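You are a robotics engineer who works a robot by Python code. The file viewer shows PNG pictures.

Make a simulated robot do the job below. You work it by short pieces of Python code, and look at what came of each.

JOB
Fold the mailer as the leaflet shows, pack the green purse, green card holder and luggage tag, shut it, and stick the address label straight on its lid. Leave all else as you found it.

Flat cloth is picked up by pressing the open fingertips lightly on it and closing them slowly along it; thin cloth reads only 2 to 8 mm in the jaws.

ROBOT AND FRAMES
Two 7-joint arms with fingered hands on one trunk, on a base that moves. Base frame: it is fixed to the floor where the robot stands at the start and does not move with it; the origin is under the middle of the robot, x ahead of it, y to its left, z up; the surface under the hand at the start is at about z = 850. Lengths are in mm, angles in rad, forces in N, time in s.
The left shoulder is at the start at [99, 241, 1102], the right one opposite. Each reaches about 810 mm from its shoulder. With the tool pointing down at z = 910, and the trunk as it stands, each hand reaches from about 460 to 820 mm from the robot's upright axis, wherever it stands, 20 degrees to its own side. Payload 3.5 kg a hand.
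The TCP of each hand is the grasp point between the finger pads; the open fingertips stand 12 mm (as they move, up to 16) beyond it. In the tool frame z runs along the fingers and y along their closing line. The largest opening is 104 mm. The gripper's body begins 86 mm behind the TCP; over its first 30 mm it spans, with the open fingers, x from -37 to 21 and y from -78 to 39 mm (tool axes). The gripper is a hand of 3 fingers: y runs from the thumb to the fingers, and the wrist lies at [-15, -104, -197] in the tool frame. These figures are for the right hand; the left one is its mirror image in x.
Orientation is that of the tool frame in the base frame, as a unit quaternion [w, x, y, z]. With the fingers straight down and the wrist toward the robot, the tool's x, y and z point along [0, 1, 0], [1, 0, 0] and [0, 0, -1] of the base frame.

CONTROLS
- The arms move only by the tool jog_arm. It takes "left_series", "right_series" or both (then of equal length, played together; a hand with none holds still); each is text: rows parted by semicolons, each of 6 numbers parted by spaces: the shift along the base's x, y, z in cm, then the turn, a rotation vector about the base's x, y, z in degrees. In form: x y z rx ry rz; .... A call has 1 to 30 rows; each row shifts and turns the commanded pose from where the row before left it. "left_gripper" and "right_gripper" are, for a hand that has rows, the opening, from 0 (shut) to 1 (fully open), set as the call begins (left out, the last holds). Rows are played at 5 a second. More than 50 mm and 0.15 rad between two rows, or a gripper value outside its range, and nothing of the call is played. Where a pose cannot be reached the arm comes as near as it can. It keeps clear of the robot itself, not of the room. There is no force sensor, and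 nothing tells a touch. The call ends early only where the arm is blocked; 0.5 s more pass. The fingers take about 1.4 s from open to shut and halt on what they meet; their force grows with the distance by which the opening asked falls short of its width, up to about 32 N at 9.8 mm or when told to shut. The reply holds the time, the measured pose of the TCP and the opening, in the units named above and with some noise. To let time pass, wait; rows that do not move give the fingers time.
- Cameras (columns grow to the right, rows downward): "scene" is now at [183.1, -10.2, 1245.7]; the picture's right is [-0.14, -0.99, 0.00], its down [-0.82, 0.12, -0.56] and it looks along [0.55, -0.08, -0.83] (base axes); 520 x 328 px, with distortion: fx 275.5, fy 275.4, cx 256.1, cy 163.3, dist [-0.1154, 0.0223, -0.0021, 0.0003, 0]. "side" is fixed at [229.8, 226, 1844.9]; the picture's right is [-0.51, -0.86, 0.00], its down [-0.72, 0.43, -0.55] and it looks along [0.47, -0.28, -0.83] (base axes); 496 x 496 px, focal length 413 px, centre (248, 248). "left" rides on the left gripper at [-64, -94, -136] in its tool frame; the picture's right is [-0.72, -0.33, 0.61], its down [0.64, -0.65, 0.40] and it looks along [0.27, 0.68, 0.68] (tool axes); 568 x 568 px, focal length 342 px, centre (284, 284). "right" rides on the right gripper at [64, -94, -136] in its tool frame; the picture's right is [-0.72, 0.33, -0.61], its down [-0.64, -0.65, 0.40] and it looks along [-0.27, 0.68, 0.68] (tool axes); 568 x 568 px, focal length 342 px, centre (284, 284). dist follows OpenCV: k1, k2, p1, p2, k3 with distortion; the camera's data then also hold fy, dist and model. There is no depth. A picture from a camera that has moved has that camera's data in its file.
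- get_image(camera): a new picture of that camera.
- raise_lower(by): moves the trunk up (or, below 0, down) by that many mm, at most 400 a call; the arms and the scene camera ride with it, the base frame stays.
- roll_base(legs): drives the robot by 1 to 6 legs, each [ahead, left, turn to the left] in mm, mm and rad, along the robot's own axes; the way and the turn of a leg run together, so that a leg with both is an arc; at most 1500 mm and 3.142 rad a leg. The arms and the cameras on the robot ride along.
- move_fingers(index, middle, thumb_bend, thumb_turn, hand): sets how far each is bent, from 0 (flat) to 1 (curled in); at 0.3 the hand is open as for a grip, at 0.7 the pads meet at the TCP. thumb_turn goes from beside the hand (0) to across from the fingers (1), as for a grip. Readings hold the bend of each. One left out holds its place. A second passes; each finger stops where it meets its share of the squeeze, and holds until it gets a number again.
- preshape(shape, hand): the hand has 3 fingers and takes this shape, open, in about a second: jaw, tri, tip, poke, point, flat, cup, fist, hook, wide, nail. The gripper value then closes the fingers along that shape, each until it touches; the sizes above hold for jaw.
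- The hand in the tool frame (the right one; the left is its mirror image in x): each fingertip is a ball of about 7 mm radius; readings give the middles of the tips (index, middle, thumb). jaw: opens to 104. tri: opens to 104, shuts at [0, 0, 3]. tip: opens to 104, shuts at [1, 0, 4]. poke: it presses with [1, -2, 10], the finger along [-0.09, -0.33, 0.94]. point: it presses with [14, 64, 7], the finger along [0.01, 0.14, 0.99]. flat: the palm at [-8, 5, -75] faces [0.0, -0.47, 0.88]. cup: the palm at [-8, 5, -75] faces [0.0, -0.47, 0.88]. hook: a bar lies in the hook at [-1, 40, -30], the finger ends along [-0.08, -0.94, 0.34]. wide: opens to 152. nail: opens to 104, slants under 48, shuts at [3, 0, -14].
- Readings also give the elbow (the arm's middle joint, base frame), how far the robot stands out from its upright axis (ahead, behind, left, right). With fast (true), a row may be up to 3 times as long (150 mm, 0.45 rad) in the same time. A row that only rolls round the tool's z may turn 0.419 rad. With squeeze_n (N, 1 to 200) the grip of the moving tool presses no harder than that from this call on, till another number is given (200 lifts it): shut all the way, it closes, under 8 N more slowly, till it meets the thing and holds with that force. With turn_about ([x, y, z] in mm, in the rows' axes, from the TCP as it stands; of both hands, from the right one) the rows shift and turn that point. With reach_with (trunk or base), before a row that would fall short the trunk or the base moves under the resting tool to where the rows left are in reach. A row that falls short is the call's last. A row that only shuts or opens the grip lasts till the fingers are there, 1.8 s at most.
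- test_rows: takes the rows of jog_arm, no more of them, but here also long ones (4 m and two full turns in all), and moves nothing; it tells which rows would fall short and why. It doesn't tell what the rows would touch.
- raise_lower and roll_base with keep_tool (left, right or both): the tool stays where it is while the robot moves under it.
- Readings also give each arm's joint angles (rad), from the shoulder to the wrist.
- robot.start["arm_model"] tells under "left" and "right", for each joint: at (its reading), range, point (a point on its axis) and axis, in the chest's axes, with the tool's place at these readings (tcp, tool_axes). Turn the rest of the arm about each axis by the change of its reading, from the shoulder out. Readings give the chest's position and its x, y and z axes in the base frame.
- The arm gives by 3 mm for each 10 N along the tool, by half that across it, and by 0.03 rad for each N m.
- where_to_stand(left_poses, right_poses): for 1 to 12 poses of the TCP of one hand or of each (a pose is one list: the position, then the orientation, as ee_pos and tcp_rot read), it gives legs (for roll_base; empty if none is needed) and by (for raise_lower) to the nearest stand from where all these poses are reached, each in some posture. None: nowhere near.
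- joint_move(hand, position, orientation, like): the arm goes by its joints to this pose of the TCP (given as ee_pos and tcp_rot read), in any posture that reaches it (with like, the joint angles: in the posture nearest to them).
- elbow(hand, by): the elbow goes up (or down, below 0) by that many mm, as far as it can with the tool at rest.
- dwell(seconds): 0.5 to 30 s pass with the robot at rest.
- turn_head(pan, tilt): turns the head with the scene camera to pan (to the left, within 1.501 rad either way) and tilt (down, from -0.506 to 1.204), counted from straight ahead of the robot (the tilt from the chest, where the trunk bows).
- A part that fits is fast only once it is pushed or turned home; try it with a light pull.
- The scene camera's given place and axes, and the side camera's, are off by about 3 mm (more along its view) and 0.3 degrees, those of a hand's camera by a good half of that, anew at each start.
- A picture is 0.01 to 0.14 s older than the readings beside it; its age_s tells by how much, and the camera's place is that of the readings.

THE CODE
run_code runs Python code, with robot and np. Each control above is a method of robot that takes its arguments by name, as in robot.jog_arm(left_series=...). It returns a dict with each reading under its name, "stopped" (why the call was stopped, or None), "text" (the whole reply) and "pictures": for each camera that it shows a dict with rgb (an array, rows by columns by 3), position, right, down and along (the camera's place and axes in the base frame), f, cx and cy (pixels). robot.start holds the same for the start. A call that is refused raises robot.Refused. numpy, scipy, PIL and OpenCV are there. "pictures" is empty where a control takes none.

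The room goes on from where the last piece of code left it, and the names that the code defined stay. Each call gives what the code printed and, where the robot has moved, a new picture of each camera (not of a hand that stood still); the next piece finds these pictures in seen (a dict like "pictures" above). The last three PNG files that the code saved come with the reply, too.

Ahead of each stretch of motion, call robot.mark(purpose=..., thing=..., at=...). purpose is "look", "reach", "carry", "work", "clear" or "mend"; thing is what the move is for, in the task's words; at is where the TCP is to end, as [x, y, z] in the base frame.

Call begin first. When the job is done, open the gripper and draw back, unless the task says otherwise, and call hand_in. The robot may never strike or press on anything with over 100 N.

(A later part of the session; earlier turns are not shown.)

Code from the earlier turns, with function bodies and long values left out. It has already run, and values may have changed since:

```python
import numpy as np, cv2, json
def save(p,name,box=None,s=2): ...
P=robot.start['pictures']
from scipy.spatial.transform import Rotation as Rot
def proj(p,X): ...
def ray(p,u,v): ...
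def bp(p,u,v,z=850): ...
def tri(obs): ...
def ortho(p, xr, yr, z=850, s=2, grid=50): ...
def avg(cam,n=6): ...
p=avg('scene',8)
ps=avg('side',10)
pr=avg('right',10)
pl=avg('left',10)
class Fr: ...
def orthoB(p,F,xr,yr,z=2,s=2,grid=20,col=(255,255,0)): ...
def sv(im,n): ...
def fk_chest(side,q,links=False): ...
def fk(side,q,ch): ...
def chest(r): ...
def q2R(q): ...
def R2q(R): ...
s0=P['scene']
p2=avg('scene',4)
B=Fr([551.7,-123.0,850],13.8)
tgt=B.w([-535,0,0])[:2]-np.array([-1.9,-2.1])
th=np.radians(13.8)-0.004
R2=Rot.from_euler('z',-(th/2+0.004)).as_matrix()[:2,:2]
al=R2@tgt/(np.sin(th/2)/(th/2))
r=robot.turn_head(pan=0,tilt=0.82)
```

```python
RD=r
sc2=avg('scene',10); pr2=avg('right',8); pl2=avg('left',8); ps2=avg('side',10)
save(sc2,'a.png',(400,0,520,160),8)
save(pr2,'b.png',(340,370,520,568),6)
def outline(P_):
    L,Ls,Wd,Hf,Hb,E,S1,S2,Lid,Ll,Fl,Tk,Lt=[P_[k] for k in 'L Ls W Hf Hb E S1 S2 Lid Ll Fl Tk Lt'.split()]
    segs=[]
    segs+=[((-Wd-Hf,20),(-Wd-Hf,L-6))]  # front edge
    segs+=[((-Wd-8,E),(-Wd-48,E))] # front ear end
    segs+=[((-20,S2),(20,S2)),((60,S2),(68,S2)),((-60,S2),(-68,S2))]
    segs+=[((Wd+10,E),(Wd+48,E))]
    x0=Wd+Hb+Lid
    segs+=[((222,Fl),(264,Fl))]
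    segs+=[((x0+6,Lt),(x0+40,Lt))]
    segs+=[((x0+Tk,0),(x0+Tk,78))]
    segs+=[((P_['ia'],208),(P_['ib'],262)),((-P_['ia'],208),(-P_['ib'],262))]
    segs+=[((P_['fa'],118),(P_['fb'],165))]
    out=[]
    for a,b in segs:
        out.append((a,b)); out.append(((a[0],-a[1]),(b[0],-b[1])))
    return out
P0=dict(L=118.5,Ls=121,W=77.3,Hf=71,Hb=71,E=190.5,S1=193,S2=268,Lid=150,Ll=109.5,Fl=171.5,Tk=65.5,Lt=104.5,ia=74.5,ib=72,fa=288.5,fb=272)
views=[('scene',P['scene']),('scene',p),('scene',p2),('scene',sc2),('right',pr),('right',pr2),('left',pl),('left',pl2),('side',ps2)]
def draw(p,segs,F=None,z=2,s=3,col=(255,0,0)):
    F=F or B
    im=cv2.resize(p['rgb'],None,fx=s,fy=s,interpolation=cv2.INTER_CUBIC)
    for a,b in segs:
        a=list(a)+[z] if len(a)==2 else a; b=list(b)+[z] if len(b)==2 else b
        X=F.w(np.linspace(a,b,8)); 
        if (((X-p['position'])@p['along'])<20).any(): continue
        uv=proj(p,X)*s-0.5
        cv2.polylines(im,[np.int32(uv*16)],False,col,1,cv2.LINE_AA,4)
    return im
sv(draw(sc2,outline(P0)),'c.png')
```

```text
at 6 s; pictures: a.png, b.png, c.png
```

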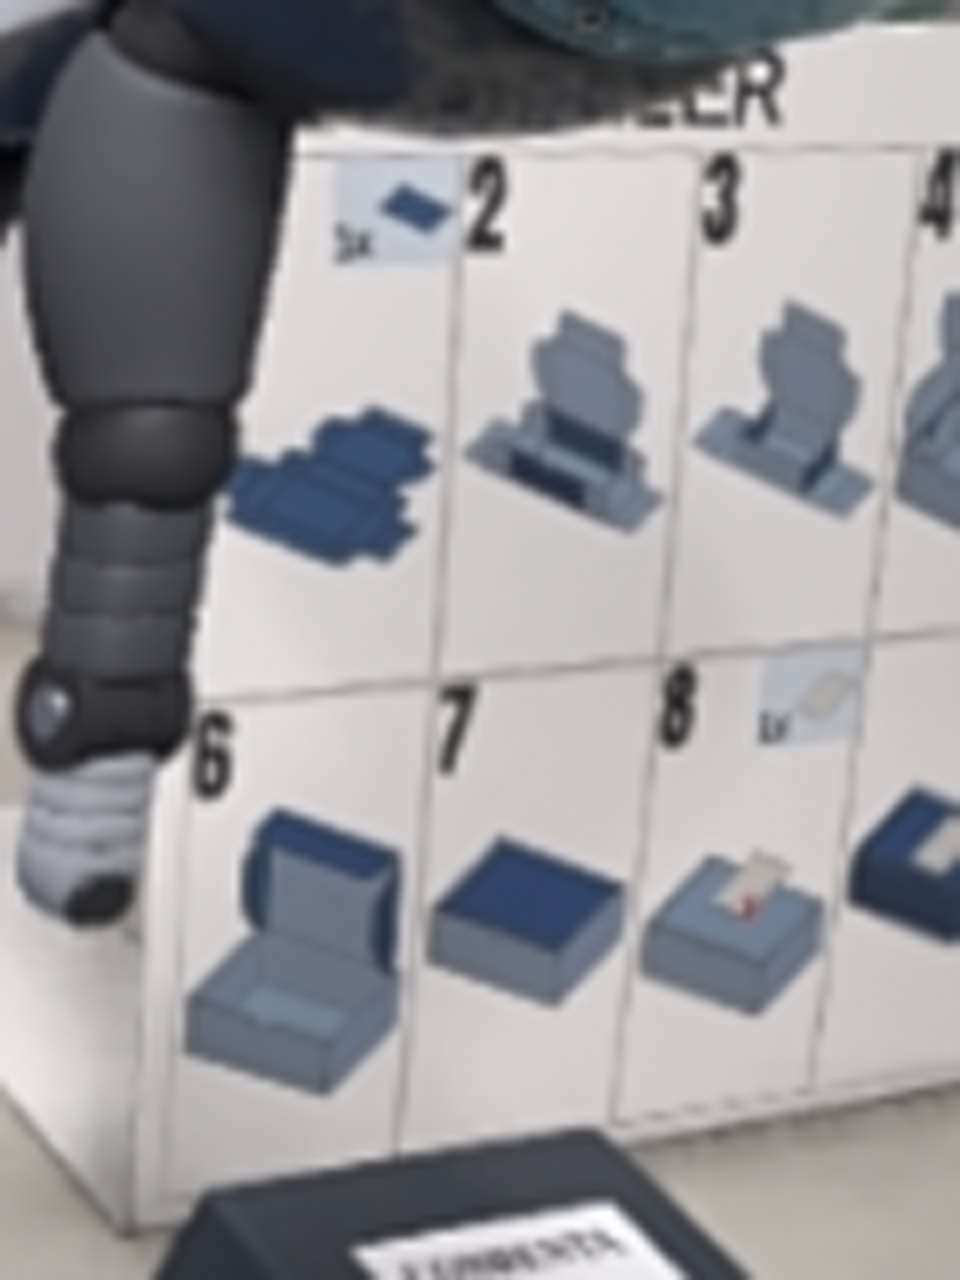

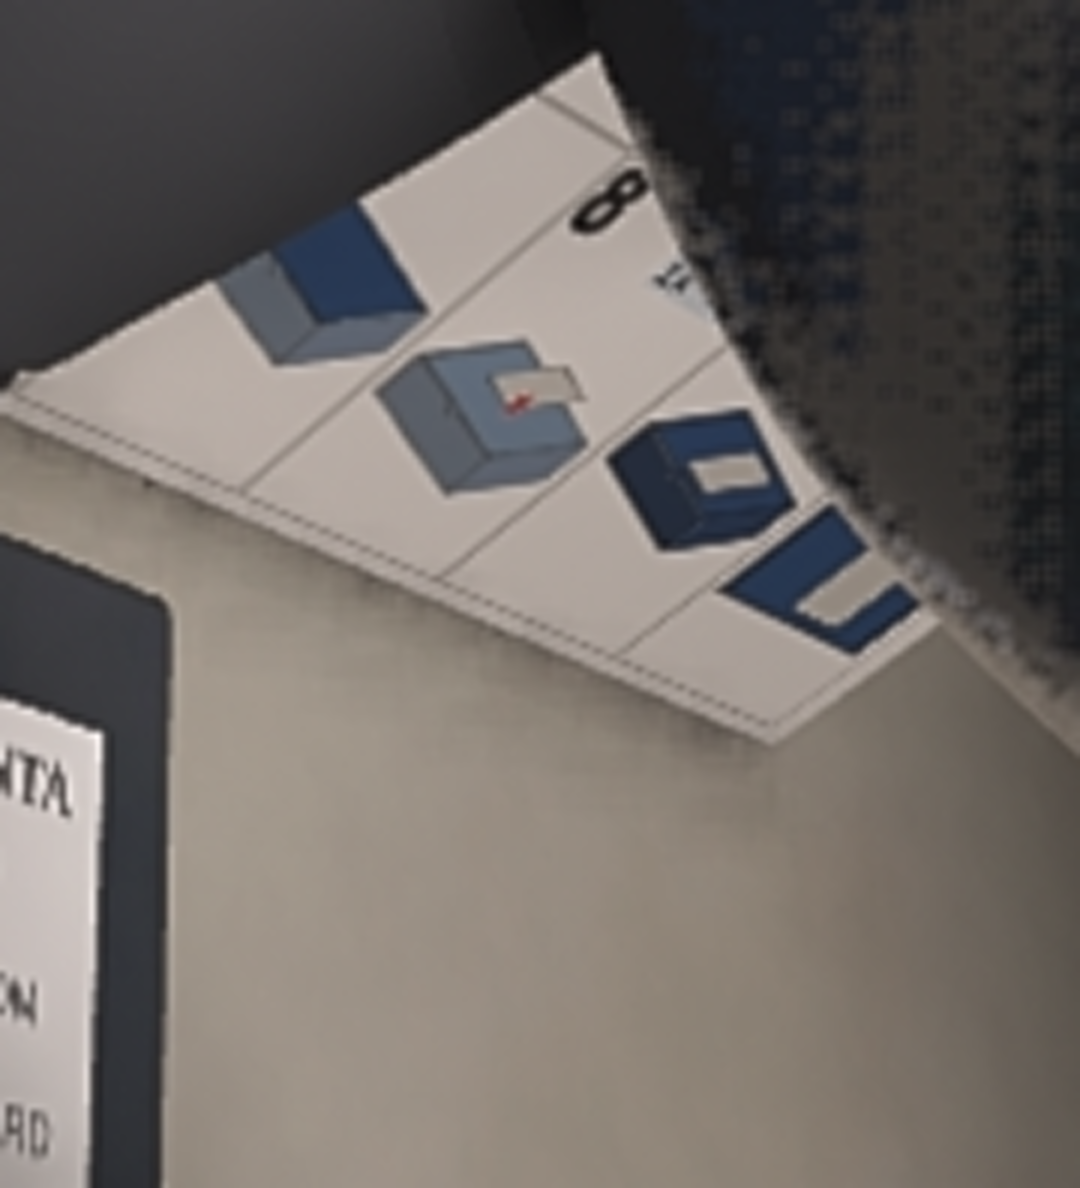

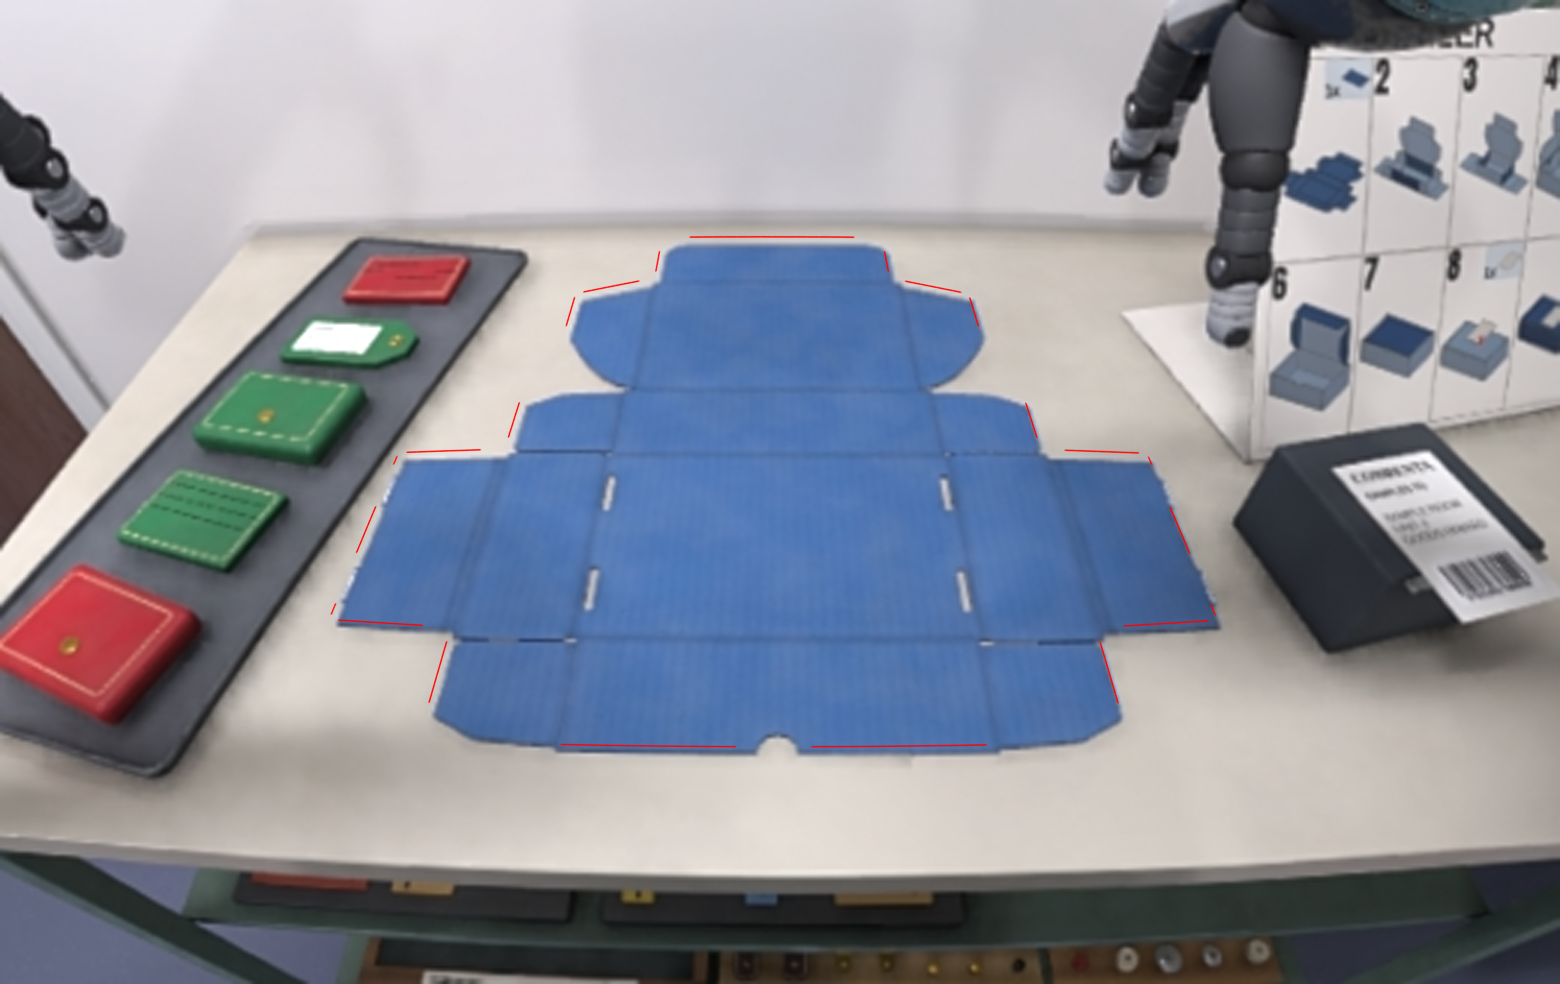

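```python
from scipy.optimize import least_squares
from scipy.ndimage import map_coordinates
def corr(p,c):
    q=dict(p); M=np.stack([p['right'],p['down'],p['along']],1)
    u,_,vt=np.linalg.svd(M); M=u@vt
    M2=M@Rot.from_rotvec(c[3:]).as_matrix()
    q['position']=p['position']+M@c[:3]; q['right'],q['down'],q['along']=M2.T
    return q
def blueness(p):
    im=p['rgb'].astype(float); return im[...,2]-im[...,0]
def seg_pts(Pp):
    pts=[];ns=[]
    for a,b in outline(Pp):
        a=np.array(a,float);b=np.array(b,float); n=max(2,int(np.linalg.norm(b-a)/9))
        t=(b-a)/np.linalg.norm(b-a)
        for s in np.linspace(0,1,n): pts.append(a+(b-a)*s); ns.append([-t[1],t[0]])
    return np.array(pts),np.array(ns)
segs0=outline(P0); cnt=[max(2,int(np.linalg.norm(np.subtract(b,a))/9)) for a,b in segs0]
def seg_pts(Pp):
    pts=[];ts=[]
    for (a,b),n in zip(outline(Pp),cnt):
        a=np.array(a,float);b=np.array(b,float); t=(b-a)/np.linalg.norm(b-a)
        for s in np.linspace(0,1,n): pts.append(a+(b-a)*s); ts.append(t)
    return np.c_[np.array(pts),np.zeros(len(pts))],np.c_[np.array(ts),np.zeros(len(pts))]
keys=['W','Hb','E','S2','Fl','Tk','Lt','ia','ib','fa','fb']
cams=['scene','side','right','left']
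def unpack(x):
    F=Fr([551.7+x[0],-123+x[1],852+x[2]],13.8+x[3]); Pp=dict(P0)
    for i,k in enumerate(keys): Pp[k]+=x[4+i]
    o=4+len(keys); C={c:x[o+6*i:o+6*i+6] for i,c in enumerate(cams)}; o+=24
    V=[x[o+6*i:o+6*i+6] for i in range(len(views))]
    return F,Pp,C,V
def measure(x,rng):
    F,Pp,C,V=unpack(x); pts,ts=seg_pts(Pp); obs=[]
    for vi,(c,pp) in enumerate(views):
        q=corr(corr(pp,C[c]),V[vi]); uv=proj(q,F.w(pts)); t=proj(q,F.w(pts+ts))-uv; t/=np.linalg.norm(t,axis=1)[:,None]; n=np.c_[-t[:,1],t[:,0]]
        bl=blueness(pp); lum=pp['rgb'][...,0].astype(float); h,w=bl.shape
        for i in range(len(pts)):
            if not(8<uv[i,0]<w-8 and 8<uv[i,1]<h-8) or (F.w(pts[i])-q['position'])@q['along']<50: continue
            ss=np.arange(-rng,rng+.01,0.25); X=uv[i]+ss[:,None]*n[i]-0.5
            pb=map_coordinates(bl,[X[:,1],X[:,0]],order=1); pl_=map_coordinates(lum,[X[:,1],X[:,0]],order=1)
            a,b=pb[0],pb[-1]
            if not((a>45 and b<0 and pl_[-1]>130)or(b>45 and a<0 and pl_[0]>130)): continue
            m=(pl_[0]+pl_[-1])/2; k=np.where((pl_[:-1]-m)*(pl_[1:]-m)<=0)[0]
            if len(k)!=1: continue
            k=k[0]; s=ss[k]+0.25*(m-pl_[k])/(pl_[k+1]-pl_[k]+1e-9)
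            obs.append((vi,i,*(uv[i]+s*n[i]),*n[i]))
    return np.array(obs)
def res(x,obs):
    F,Pp,C,V=unpack(x); pts,ts=seg_pts(Pp); out=[]
    for vi,(c,pp) in enumerate(views):
        o=obs[obs[:,0]==vi]; q=corr(corr(pp,C[c]),V[vi])
        uv=proj(q,F.w(pts[o[:,1].astype(int)])); out.append(((uv-o[:,2:4])*o[:,4:6]).sum(1)/0.6)
    for c in cams:
        k=1 if c in('scene','side') else 0.55
        out.append(C[c][:3]/(k*np.array([2,2,3.5]))); out.append(C[c][3:]/(k*0.004))
    for vi,v in enumerate(V):
        out.append(v[:3]/0.6); out.append(v[3:]/0.0012)
    out.append(x[4:4+len(keys)]/3)
    return np.concatenate(out)
x=np.zeros(4+len(keys)+24+6*len(views))
for rng in(6,4,3.5):
    obs=measure(x,rng); sol=least_squares(res,x,args=(obs,),x_scale='jac',loss='soft_l1'); x=sol.x
    print(len(obs),np.bincount(obs[:,0].astype(int)),np.std(sol.fun[:len(obs)])*0.6)
F,Pp,CAL,V=unpack(x)
cov=np.linalg.inv(sol.jac.T@sol.jac)
print(F.o,F.a,np.sqrt(np.diag(cov))[:4],{k:round(v,1) for k,v in Pp.items()})
for c in cams: print(c,CAL[c][:3],np.degrees(CAL[c][3:]).round(2).tolist())
for v in V: print(v[:3],np.degrees(v[3:]).round(2).tolist())
```

```text
668 [109  62  58 109  66  63  44  62  95] 0.3490338810301355
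688 [114  65  64 114  67  62  44  62  96] 0.11151147222920399
690 [114  66  64 114  68  62  44  62  96] 0.11252557751155139
[ 550.7 -124.5  851.3] 13.765608547593114 [1.1 0.8 1.8 0.1] {'L': 118.5, 'Ls': 121, 'W': np.float64(76.7), 'Hf': 71, 'Hb': np.float64(70.8), 'E': np.float64(190.2), 'S1': 193, 'S2': np.float64(267.9), 'Lid': 150, 'Ll': 109.5, 'Fl': np.float64(171.7), 'Tk': np.float64(65.3), 'Lt': np.float64(105.1), 'ia': np.float64(73.9), 'ib': np.float64(71.6), 'fa': np.float64(288.8), 'fb': np.float64(271.9)}
scene [ 0.1 -1.8 -1.5] [0.24, -0.26, -0.09]
side [ 0.6 -0.4 -0.5] [0.01, -0.0, -0.11]
right [-0.7  0.9  1.8] [-0.15, 0.11, 0.07]
left [-0.5  0.6 -4. ] [-0.1, 0.04, 0.01]
[ 0.1  0.1 -0. ] [0.01, 0.0, 0.0]
[-0.1  0.  -0.1] [-0.0, -0.02, 0.01]
[-0.2 -0.  -0.1] [0.01, -0.0, -0.01]
[ 0.2 -0.2  0.1] [-0.0, 0.01, -0.01]
[-0.3  0.   0.3] [0.0, -0.0, -0.01]
[ 0.1  0.2 -0.2] [-0.04, 0.03, 0.03]
[ 0.2 -0.1  0.1] [-0.02, 0.03, 0.02]
[-0.4  0.2 -0.3] [-0.0, -0.02, -0.02]
[ 0. -0. -0.] [0.0, -0.0, -0.01]
at 6 s; pictures: none, as the robot has not moved
```

```python
B=Fr([550.7,-124.5,850],13.77)
def cam(c,n=5): return corr(avg(c,n),CAL[c])
def cc(c): return corr(seen[c],CAL[c])
def tcp(r,s): return np.array(r[s+'_ee_pos']),q2R(r[s+'_tcp_rot'])
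T,R=tcp(RD,'right'); a=corr(sc2,CAL['scene']); b=corr(pr2,CAL['right'])
for n,(u1,v1,u2,v2) in dict(nail=(400+101/8,898/8,160+243/5,400+482/5),joint=(400+48/8,712/8,160+352/5,400+208/5)).items():
    X,e=tri([(a,u1,v1),(b,u2,v2)]); print(n,(X-T)@R,e)
def circ(im,p,X,rad,s,off,col=(255,0,0)):
    d=X-p['position']; d/=np.linalg.norm(d); u=np.cross(d,[0,0,1.]); u/=np.linalg.norm(u); v=np.cross(d,u)
    t=np.linspace(0,2*np.pi,40); uv=(proj(p,X+rad*(np.outer(np.cos(t),u)+np.outer(np.sin(t),v)))-off)*s-0.5
    cv2.polylines(im,[np.int32(uv*16)],True,col,1,cv2.LINE_AA,4)
def crop(p,c,h,s):
    x0=int(max(0,c[0]-h));y0=int(max(0,c[1]-h)); im=np.zeros((2*h,2*h,3),np.uint8); t=p['rgb'][y0:y0+2*h,x0:x0+2*h]; im[:t.shape[0],:t.shape[1]]=t
    return cv2.resize(im,None,fx=s,fy=s,interpolation=cv2.INTER_CUBIC),np.array([x0,y0])
X=T+R@np.array(RD['right_fingertips'][2])
i1,o1=crop(b,proj(b,X),50,7); circ(i1,b,X,7,7,o1)
i2,o2=crop(a,proj(a,X),25,14); circ(i2,a,X,7,14,o2)
sv(np.hstack([i1,i2]),'a.png')
```

```text
nail [ -1.  -65.5   2.2] [0.36262213823091477, 0.3626221382308826]
joint [  9.6 -52.  -18.6] [0.20956080153970014, 0.20956080153978515]
at 6 s; pictures: a.png
```

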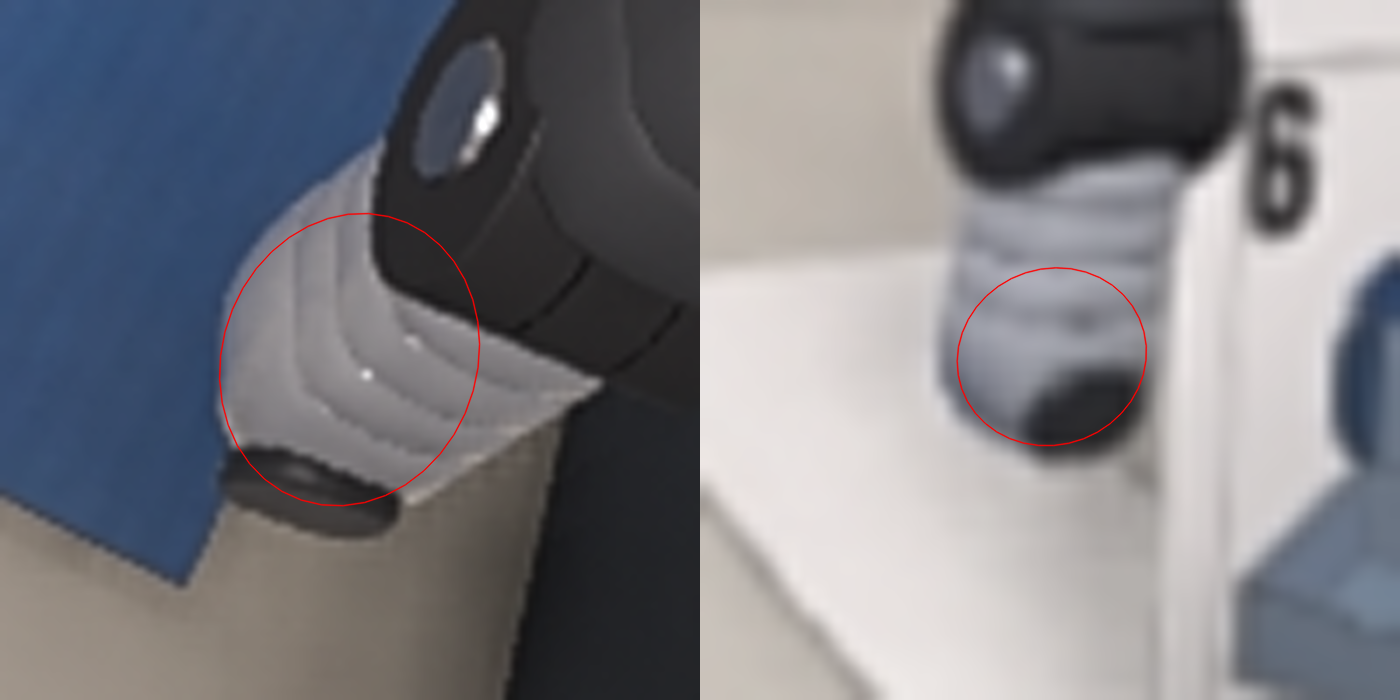

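```python
from scipy.spatial.transform import Slerp
R0=np.array([[0,1,0],[1,0,0],[0,0,-1.]])
def Rx(a): return Rot.from_euler('x',a,degrees=True).as_matrix()
def Ry(a): return Rot.from_euler('y',a,degrees=True).as_matrix()
def Rz(a): return Rot.from_euler('z',a,degrees=True).as_matrix()
def ori(yaw=0,tilt=0,roll=0):
    # box frame; tilt>0: fingers point away from the wrist; roll>0: fingers lean to the hand's left
    return Rz(yaw)@Rx(roll)@Ry(-tilt)@R0
W=Fr(B.o,B.a)   # fixed working frame
CMD={}
def sync(r,sides=('left','right')):
    for s in sides:
        T,R=tcp(r,s); CMD[s]=(W.l(T),W.R.T@R)
sync(RD)
def pose(pt,R,off=(0,0,0)): return (np.asarray(pt,float)-R@np.asarray(off,float),R)
def ang(Ra,Rb): return np.degrees(Rot.from_matrix(Rb@Ra.T).magnitude())
def lin(a,b,n):
    sl=Slerp([0,1],Rot.from_matrix([a[1],b[1]]))
    return [(a[0]+(b[0]-a[0])*t,sl(t).as_matrix()) for t in np.arange(1,n+1)/n]
def nst(a,b,step=40,da=8): return max(1,int(np.ceil(max(np.linalg.norm(b[0]-a[0])/step,ang(a[1],b[1])/da)-1e-6)))
def path(a,wps,step=40,da=8):
    out=[]
    for w in wps:
        st=w[2] if len(w)>2 else step
        out+=lin(a,w,nst(a,w,st,da)); a=w
    return out
def flow(a,wps,step=40,da=8,n=None,sm=2):
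    # rounded path through waypoints, evenly resampled
    pts=[a]+list(wps); P_=np.array([q[0] for q in pts])
    cost=np.array([0]+[max(np.linalg.norm(pts[i+1][0]-pts[i][0])/step,ang(pts[i][1],pts[i+1][1])/da,1e-3) for i in range(len(wps))]).cumsum()
    n=n or int(np.ceil(cost[-1])); ts=np.linspace(0,cost[-1],n+1)
    sl=Slerp(cost,Rot.from_matrix([q[1] for q in pts]))
    X=np.stack([np.interp(ts,cost,P_[:,k]) for k in range(3)],1)
    for _ in range(sm): X[1:-1]=0.25*X[:-2]+0.5*X[1:-1]+0.25*X[2:]
    return [(X[i],sl(min(ts[i],cost[-1])).as_matrix()) for i in range(1,n+1)]
def series(a,ps):
    rows=[]
    for b in ps:
        d=W.R@(b[0]-a[0])/10; rv=W.R@Rot.from_matrix(b[1]@a[1].T).as_rotvec(degrees=True)
        rows.append(' '.join(f'{v:.4f}' for v in [*d,*rv])); a=b
    return '; '.join(rows)
LAST={'r':RD}
def ypr(R):
    e=Rot.from_matrix(R@R0.T).as_euler('ZXY',degrees=True); return np.array([e[0],-e[2],e[1]])
def meas(s,r=None):
    T,R=tcp(r or LAST['r'],s); return W.l(T),W.R.T@R
def tips(s,r=None):
    r=r or LAST['r']; T,R=meas(s,r); return T+np.array(r[s+'_fingertips'])@R.T
def rep(r=None,sides=('left','right')):
    r=r or LAST['r']
    if r.get('stopped'): print('STOPPED',r['stopped'])
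    for s in sides:
        T,R=meas(s,r)
        print(s,'T',T,'ypr',ypr(R),'err',T-CMD[s][0],'aerr',Rot.from_matrix(R@CMD[s][1].T).as_rotvec(degrees=True),'gap',r[s+'_finger_gap'],'bend',r[s+'_bend'])
        print('   tips',tips(s,r).round(1).tolist(),'q',r[s+'_joint angles'])
def go(L=None,R=None,lg=None,rg=None,test=False,quiet=False,**kw):
    n=max(len(L or []),len(R or []))
    if L is not None: L=list(L)+[L[-1] if L else CMD['left']]*(n-len(L))
    if R is not None: R=list(R)+[R[-1] if R else CMD['right']]*(n-len(R))
    cur=dict(CMD)
    for i in range(0,n,30):
        a={}
        if L is not None: a['left_series']=series(cur['left'],L[i:i+30]); cur['left']=L[i:i+30][-1][:2]
        if R is not None: a['right_series']=series(cur['right'],R[i:i+30]); cur['right']=R[i:i+30][-1][:2]
        if test:
            print(robot.test_rows(**a)['text']); return
        if lg is not None: a['left_gripper']=lg
        if rg is not None: a['right_gripper']=rg
        r=robot.jog_arm(**a,**kw); LAST['r']=r; CMD.update(cur)
        if r['stopped']: print('STOPPED',r['stopped']); print(r['text']); break
    if not quiet: rep(r,[s for s,v in(('left',L),('right',R)) if v is not None])
    return r
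def mark(purpose,thing,pt): robot.mark(purpose=purpose,thing=thing,at=[float(v) for v in W.w(pt).round()])
def do(name,**kw):
    r=getattr(robot,name)(**kw); LAST['r']=r
    if r.get('stopped'): print('STOPPED',r['stopped'])
    return r
rep()
Lp=pose([25,50,2],ori(-85,15),[0,0,11]); Rp=pose([-152,-80,8],ori(15,20),[0,-24,-5])
go(L=[Lp],R=[Rp],test=True)
print(robot.where_to_stand(left_poses=[[*W.w(Lp[0]),*R2q(W.R@Lp[1])]],right_poses=[[*W.w(Rp[0]),*R2q(W.R@Rp[1])]])['text'])
```

```text
left T [-107.   289.4  254.5] ypr [0.  0.1 0.1] err [0. 0. 0.] aerr [0. 0. 0.] gap 103.4 bend [0.3, 0.3, 0.3, 0.97]
   tips [[-49.7, 283.3, 251.7], [-48.7, 300.3, 250.2], [-166.4, 289.1, 252.4]] q [1.7, 1.066, -0.593, 2.246, 1.487, -2.011, 0.993]
right T [ -33.2 -165.9  237.6] ypr [ 0.2 -0.   0. ] err [0. 0. 0.] aerr [0. 0. 0.] gap 103.6 bend [0.3, 0.3, 0.3, 0.97]
   tips [[23.6, -159.8, 234.3], [26.2, -176.9, 234.0], [-92.4, -166.1, 235.9]] q [1.784, 0.649, -0.871, 2.046, 1.199, -2.011, 1.127]
right hand would fall short: row 1 (row 1: joint 4 at its end (1 is at the shoulder); short by 125.0 mm and 0.209 rad; the last pose is in reach with the trunk moved by 50.0 mm; with reach_with the robot looks for a place from which the rows are in reach)
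left fingertips at the last pose, as now bent (base frame): [[574.0, -123.0, 874.0], [591.0, -119.0, 873.0], [543.0, -14.0, 845.0]]
right fingertips at the last pose, as now bent (base frame): [[489.0, -195.0, 879.0], [499.0, -209.0, 878.0], [395.0, -253.0, 840.0]]
legs: [[0.0, 0.0, -0.262]]
by: 0.0
at 6 s; pictures: scene, side
```

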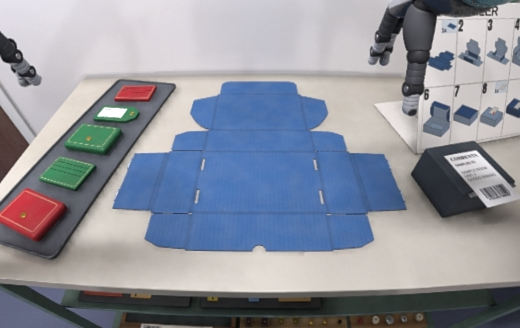

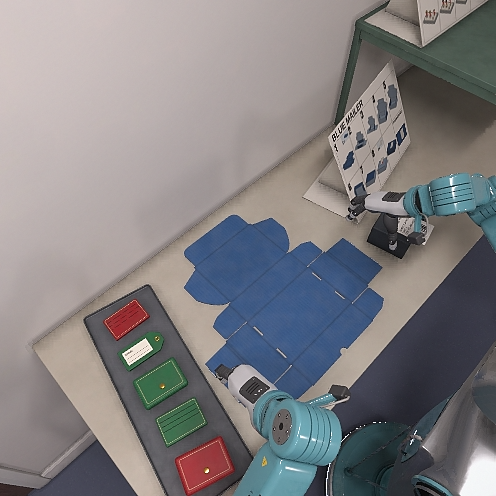

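```python
mark('reach','mailer front wall',[-130,-80,20])
r=do('raise_lower',by=110,keep_tool='both')
r=do('preshape',shape='nail',hand='right')
print(r['text']); rep()
print(W.l(r['chest position']))
sync(r)
go(L=[Lp],R=[Rp],test=True)
```

```text
clock: 9.5
left_ee_pos: [378.0, 131.0, 1102.4]
left_tcp_rot: [0.0, 0.617, 0.787, 0.001]
left_finger_gap: 103.4
left_shape: jaw
left_bend: [0.3, 0.3, 0.3, 0.97]
left_fingertips: [[-6.1, 57.3, 2.9], [10.9, 58.3, 4.4], [-0.2, -59.4, 2.0]]
left_joint angles: [1.271, 1.204, -0.723, 2.347, 1.211, -1.663, 0.974]
left_elbow: [91.6, 297.9, 1180.0]
right_ee_pos: [557.9, -294.0, 1087.4]
right_tcp_rot: [0.0, 0.616, 0.788, 0.0]
right_finger_gap: 97.9
right_shape: nail
right_bend: [0.31, 0.9, 0.3, 0.97]
right_fingertips: [[-0.9, 58.5, 1.5], [-8.6, -4.5, -41.8], [0.0, -59.2, 1.7]]
right_joint angles: [1.457, 0.728, -1.028, 2.079, 0.969, -1.756, 1.114]
right_elbow: [424.6, -586.1, 1174.4]
trunk travel left (down, up): [-310.0, 444.0]
robot x, y, heading: [34.0, -252.8, 0.237]
stands out: [566.0, 240.0, 588.0, 495.0]
chest position: [75.7, -237.6, 1215.7]
chest axes: [[0.9639, 0.2374, -0.1204], [-0.2392, 0.971, 0.0], [0.1169, 0.0288, 0.9927]]
head pan, tilt: [0.0, 0.822]
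left T [-106.9  289.3  252.4] ypr [0.  0.1 0.1] err [ 0.1 -0.1 -2.1] aerr [0. 0. 0.] gap 103.4 bend [0.3, 0.3, 0.3, 0.97]
   tips [[-49.6, 283.2, 249.6], [-48.6, 300.2, 248.1], [-166.3, 289.0, 250.3]] q [1.271, 1.204, -0.723, 2.347, 1.211, -1.663, 0.974]
right T [ -33.4 -166.3  237.4] ypr [ 0.2 -0.   0. ] err [-0.1 -0.5 -0.2] aerr [0. 0. 0.] gap 97.9 bend [0.31, 0.9, 0.3, 0.97]
   tips [[25.2, -167.0, 235.9], [-37.8, -175.0, 279.2], [-92.6, -166.5, 235.7]] q [1.457, 0.728, -1.028, 2.079, 0.969, -1.756, 1.114]
[-488.3    3.2  365.7]
every row is in reach
left fingertips at the last pose, as now bent (base frame): [[574.0, -123.0, 876.0], [590.0, -119.0, 875.0], [543.0, -14.0, 847.0]]
right fingertips at the last pose, as now bent (base frame): [[492.0, -200.0, 880.0], [431.0, -243.0, 905.0], [395.0, -253.0, 839.0]]
at 10 s; pictures: scene, right, side
```

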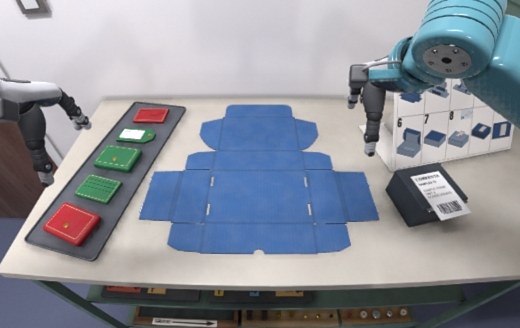

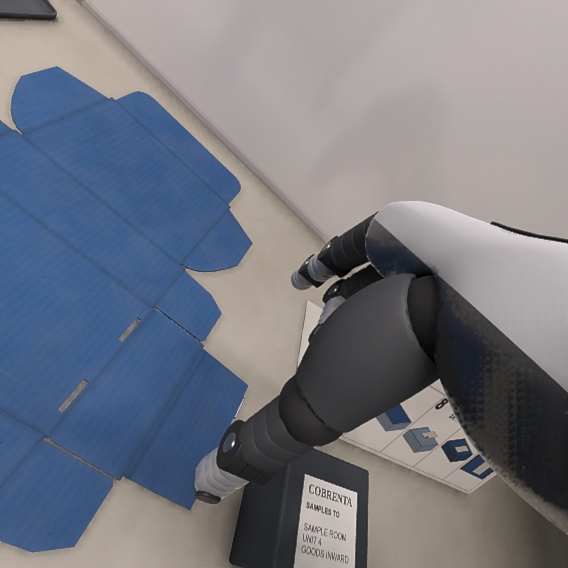

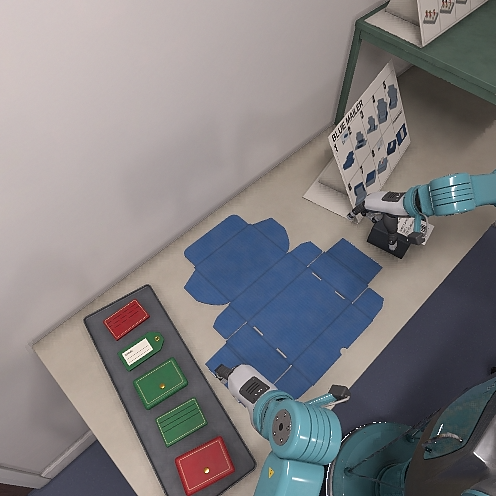

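```python
mark('reach','mailer front wall',[-135,-78,35])
Lh=pose([25,50,14],ori(-85,15),[0,0,11]); Rh=pose([-160,-80,28],ori(15,20),[0,-20,-8])
Lr=flow(CMD['left'],[(Lh[0]+[-10,30,70],ori(-75,12)),Lh]); Rr=flow(CMD['right'],[(Rh[0]+[5,-10,60],ori(12,16)),Rh],n=len(Lr))
r=go(L=Lr,R=Rr,lg=0,rg=0.33)
print(r['right_fingertips'],r['left_fingertips'])
```

```text
left T [23.8 52.9 28.2] ypr [-85.2  15.3  -0. ] err [-1.   0.   3.6] aerr [-0.3  0.  -0.2] gap 24.2 bend [0.63, 0.62, 0.59, 1.0]
   tips [[18.9, 36.7, 28.8], [36.2, 35.3, 29.2], [21.7, 74.2, 19.1]] q [1.047, 0.354, -0.927, 1.091, 1.676, -1.112, -1.147]
right T [-139.8  -73.2   27.4] ypr [14.9 19.9 -0.1] err [-0.6  1.2  0.1] aerr [-0.1  0.1 -0.1] gap 33.7 bend [0.68, 0.93, 0.49, 1.0]
   tips [[-122.9, -66.7, 48.8], [-156.2, -87.1, 70.4], [-168.0, -78.9, 33.1]] q [0.895, 0.703, -1.597, 2.354, -0.222, -1.438, 1.426]
[[1.9, 24.3, -14.0], [-9.3, -3.6, -47.0], [1.7, -25.0, -15.1]] [[-6.2, 15.3, 3.6], [10.9, 18.2, 3.9], [-0.3, -23.1, 3.1]]
at 15 s; pictures: scene, right, left, side
```

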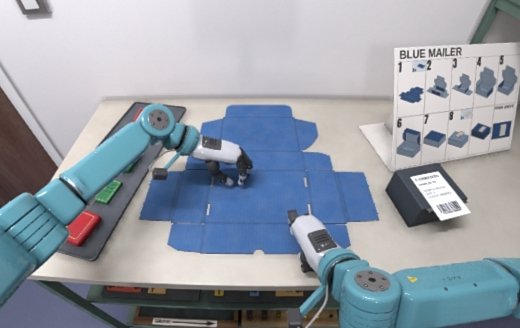

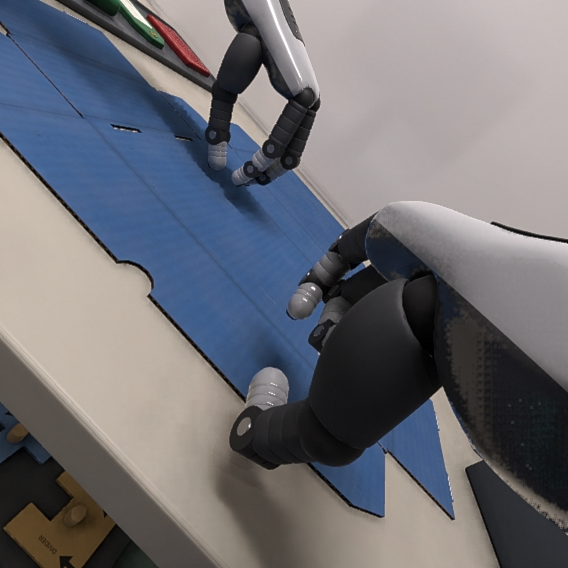

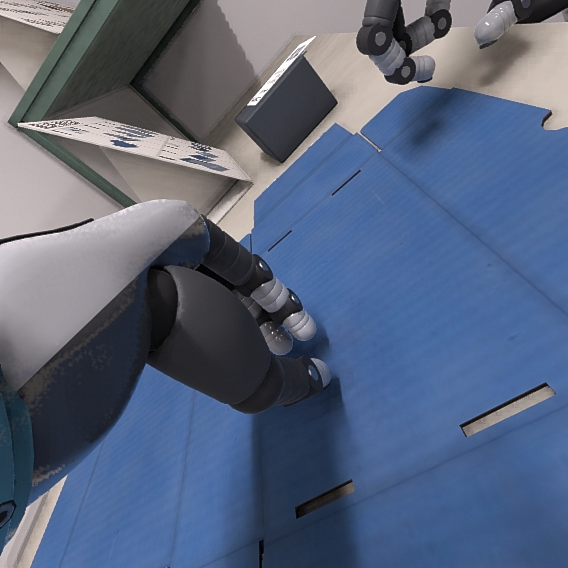

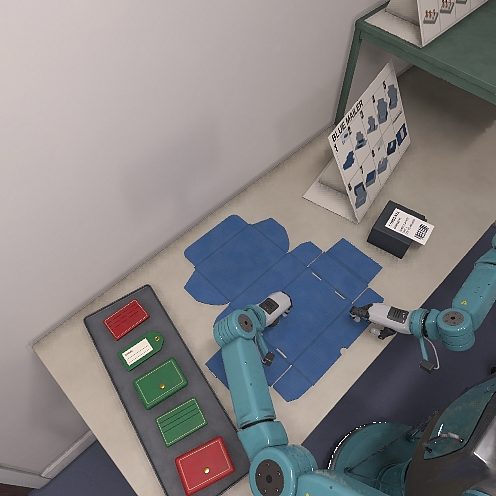

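```python
def rd(c='side'):
    r=robot.get_image(camera=c); 
    if 'left_ee_pos' in r: LAST['r']=r
    return r
r=rd(); print(r.keys()); rep()
a=cam('left'); b=cam('right'); s_=cam('scene',10)
save(a,'a.png',(340,0,568,130),6)
save(s_,'b.png',(380,35,520,175),9)
save(b,'c.png',(200,240,380,490),5)
```

```text
dict_keys(['stopped', 'text', 'taken', 'pictures'])
left T [23.8 52.9 28.2] ypr [-85.2  15.3  -0. ] err [-1.   0.   3.6] aerr [-0.3  0.  -0.2] gap 24.2 bend [0.63, 0.62, 0.59, 1.0]
   tips [[18.9, 36.7, 28.8], [36.2, 35.3, 29.2], [21.7, 74.2, 19.1]] q [1.047, 0.354, -0.927, 1.091, 1.676, -1.112, -1.147]
right T [-139.8  -73.2   27.4] ypr [14.9 19.9 -0.1] err [-0.6  1.2  0.1] aerr [-0.1  0.1 -0.1] gap 33.7 bend [0.68, 0.93, 0.49, 1.0]
   tips [[-122.9, -66.7, 48.8], [-156.2, -87.1, 70.4], [-168.0, -78.9, 33.1]] q [0.895, 0.703, -1.597, 2.354, -0.222, -1.438, 1.426]
at 15 s; pictures: a.png, b.png, c.png
```

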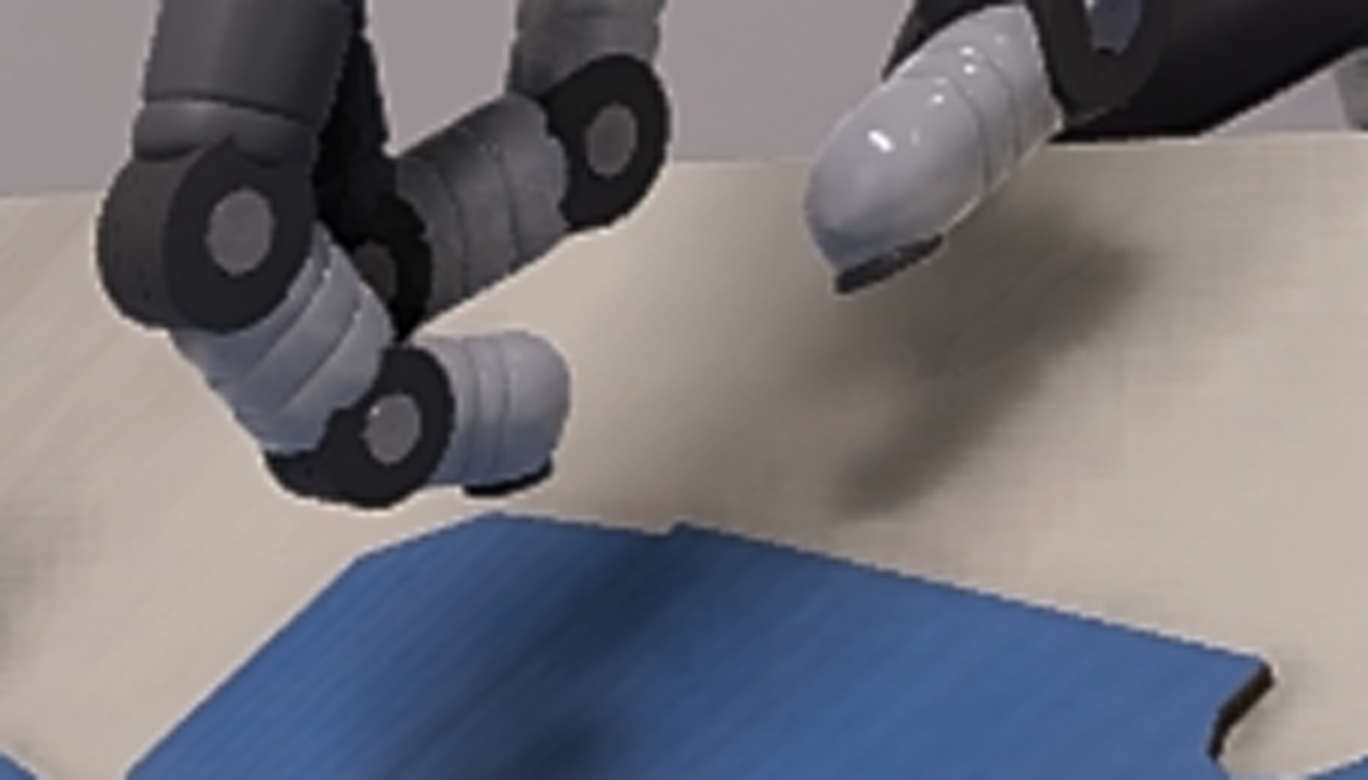

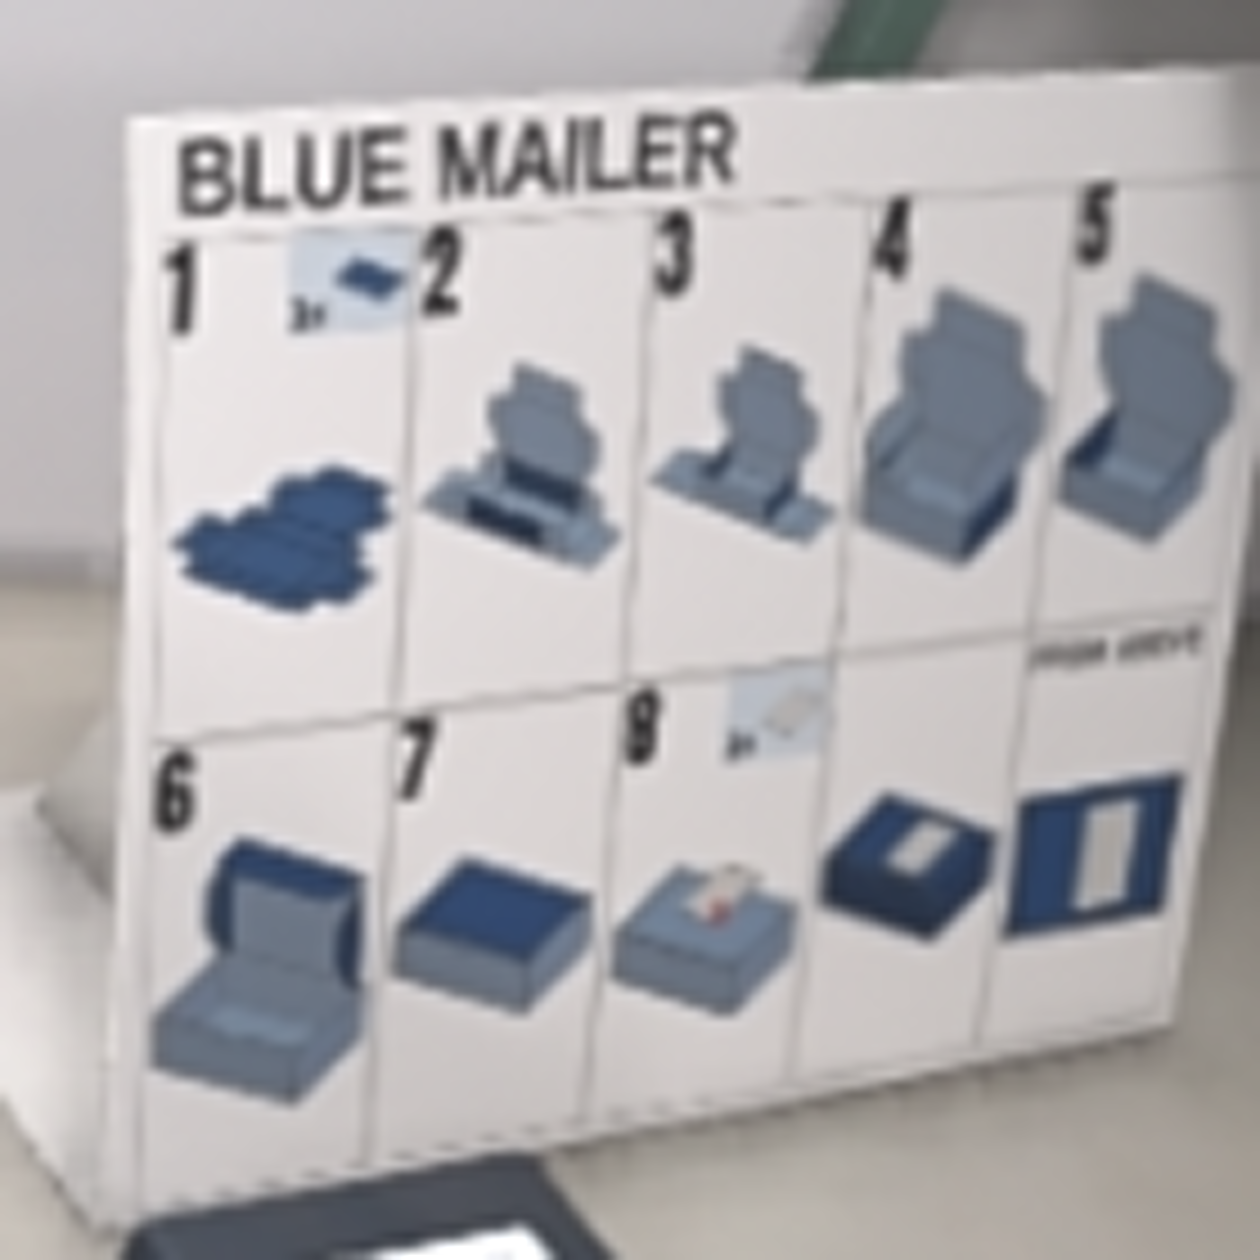

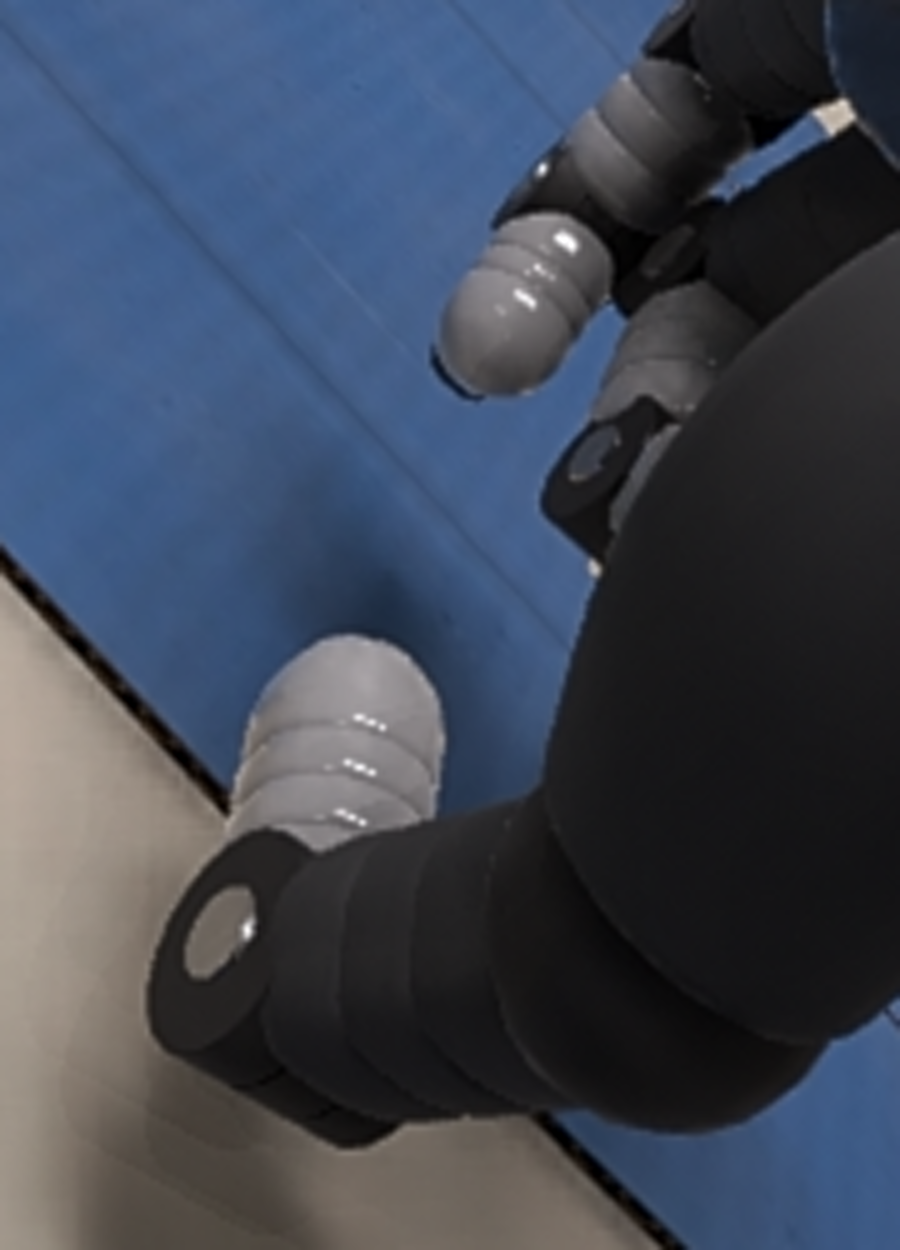

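```python
def on_tool_plane(p,u,v,s,x0,r=None):
    T,R=tcp(r or LAST['r'],s); o=(p['position']-T)@R; d=ray(p,u,v)@R
    return o+d*(x0-o[0])/d[0]
J=on_tool_plane(b,244.4,426.4,'right',11.3); print('thumb joint',J)
for n,(u,v) in dict(nail_tip=(838,290),nail_rear=(940,242),ball=(872,205),idx_ball=(517,388),idx_nail_tip=(552,470),idx_nail_rear=(466,492)).items():
    X=on_tool_plane(a,340+u/6,v/6,'right',1.7); print(n,X, meas('right')[0]+meas('right')[1]@X)
print('idx joint',on_tool_plane(a,340+394/6,427/6,'right',9))
tp=np.array([1.7,-25,-15.1]); d=tp-J; print(np.degrees(np.arctan2(d[1],d[2])))
T,R=tcp(LAST['r'],'right')
X=T+R@tp; i1,o1=crop(a,[490,40],40,9); circ(i1,a,X,7,9,o1)
X=T+R@np.array([1.9,24.3,-14.0]); i2,o2=crop(a,[415,60],40,9); circ(i2,a,X,7,9,o2)
sv(np.hstack([i2,i1]),'a.png')
sv(draw(b,outline(Pp),z=1.5,s=2),'b.png'); sv(draw(a,outline(Pp),z=1.5,s=2),'c.png')
```

```text
thumb joint [ 11.3 -50.2 -29.8]
nail_tip [  1.7 -17.7  -8.6] [-159.2  -76.6   29.4]
nail_rear [  1.7 -30.6  -7.9] [-170.7  -79.7   24.4]
ball [  1.7 -22.8 -14.5] [-165.8  -78.4   33.3]
idx_ball [  1.7  21.  -15.3] [-126.3  -67.8   48.9]
idx_nail_tip [ 1.7 18.7 -6.3] [-125.4  -67.6   39.7]
idx_nail_rear [ 1.7 28.9 -8.5] [-116.8  -65.3   45.3]
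idx joint [  9.   40.1 -18.8]
59.718191252444086
at 15 s; pictures: a.png, b.png, c.png
```

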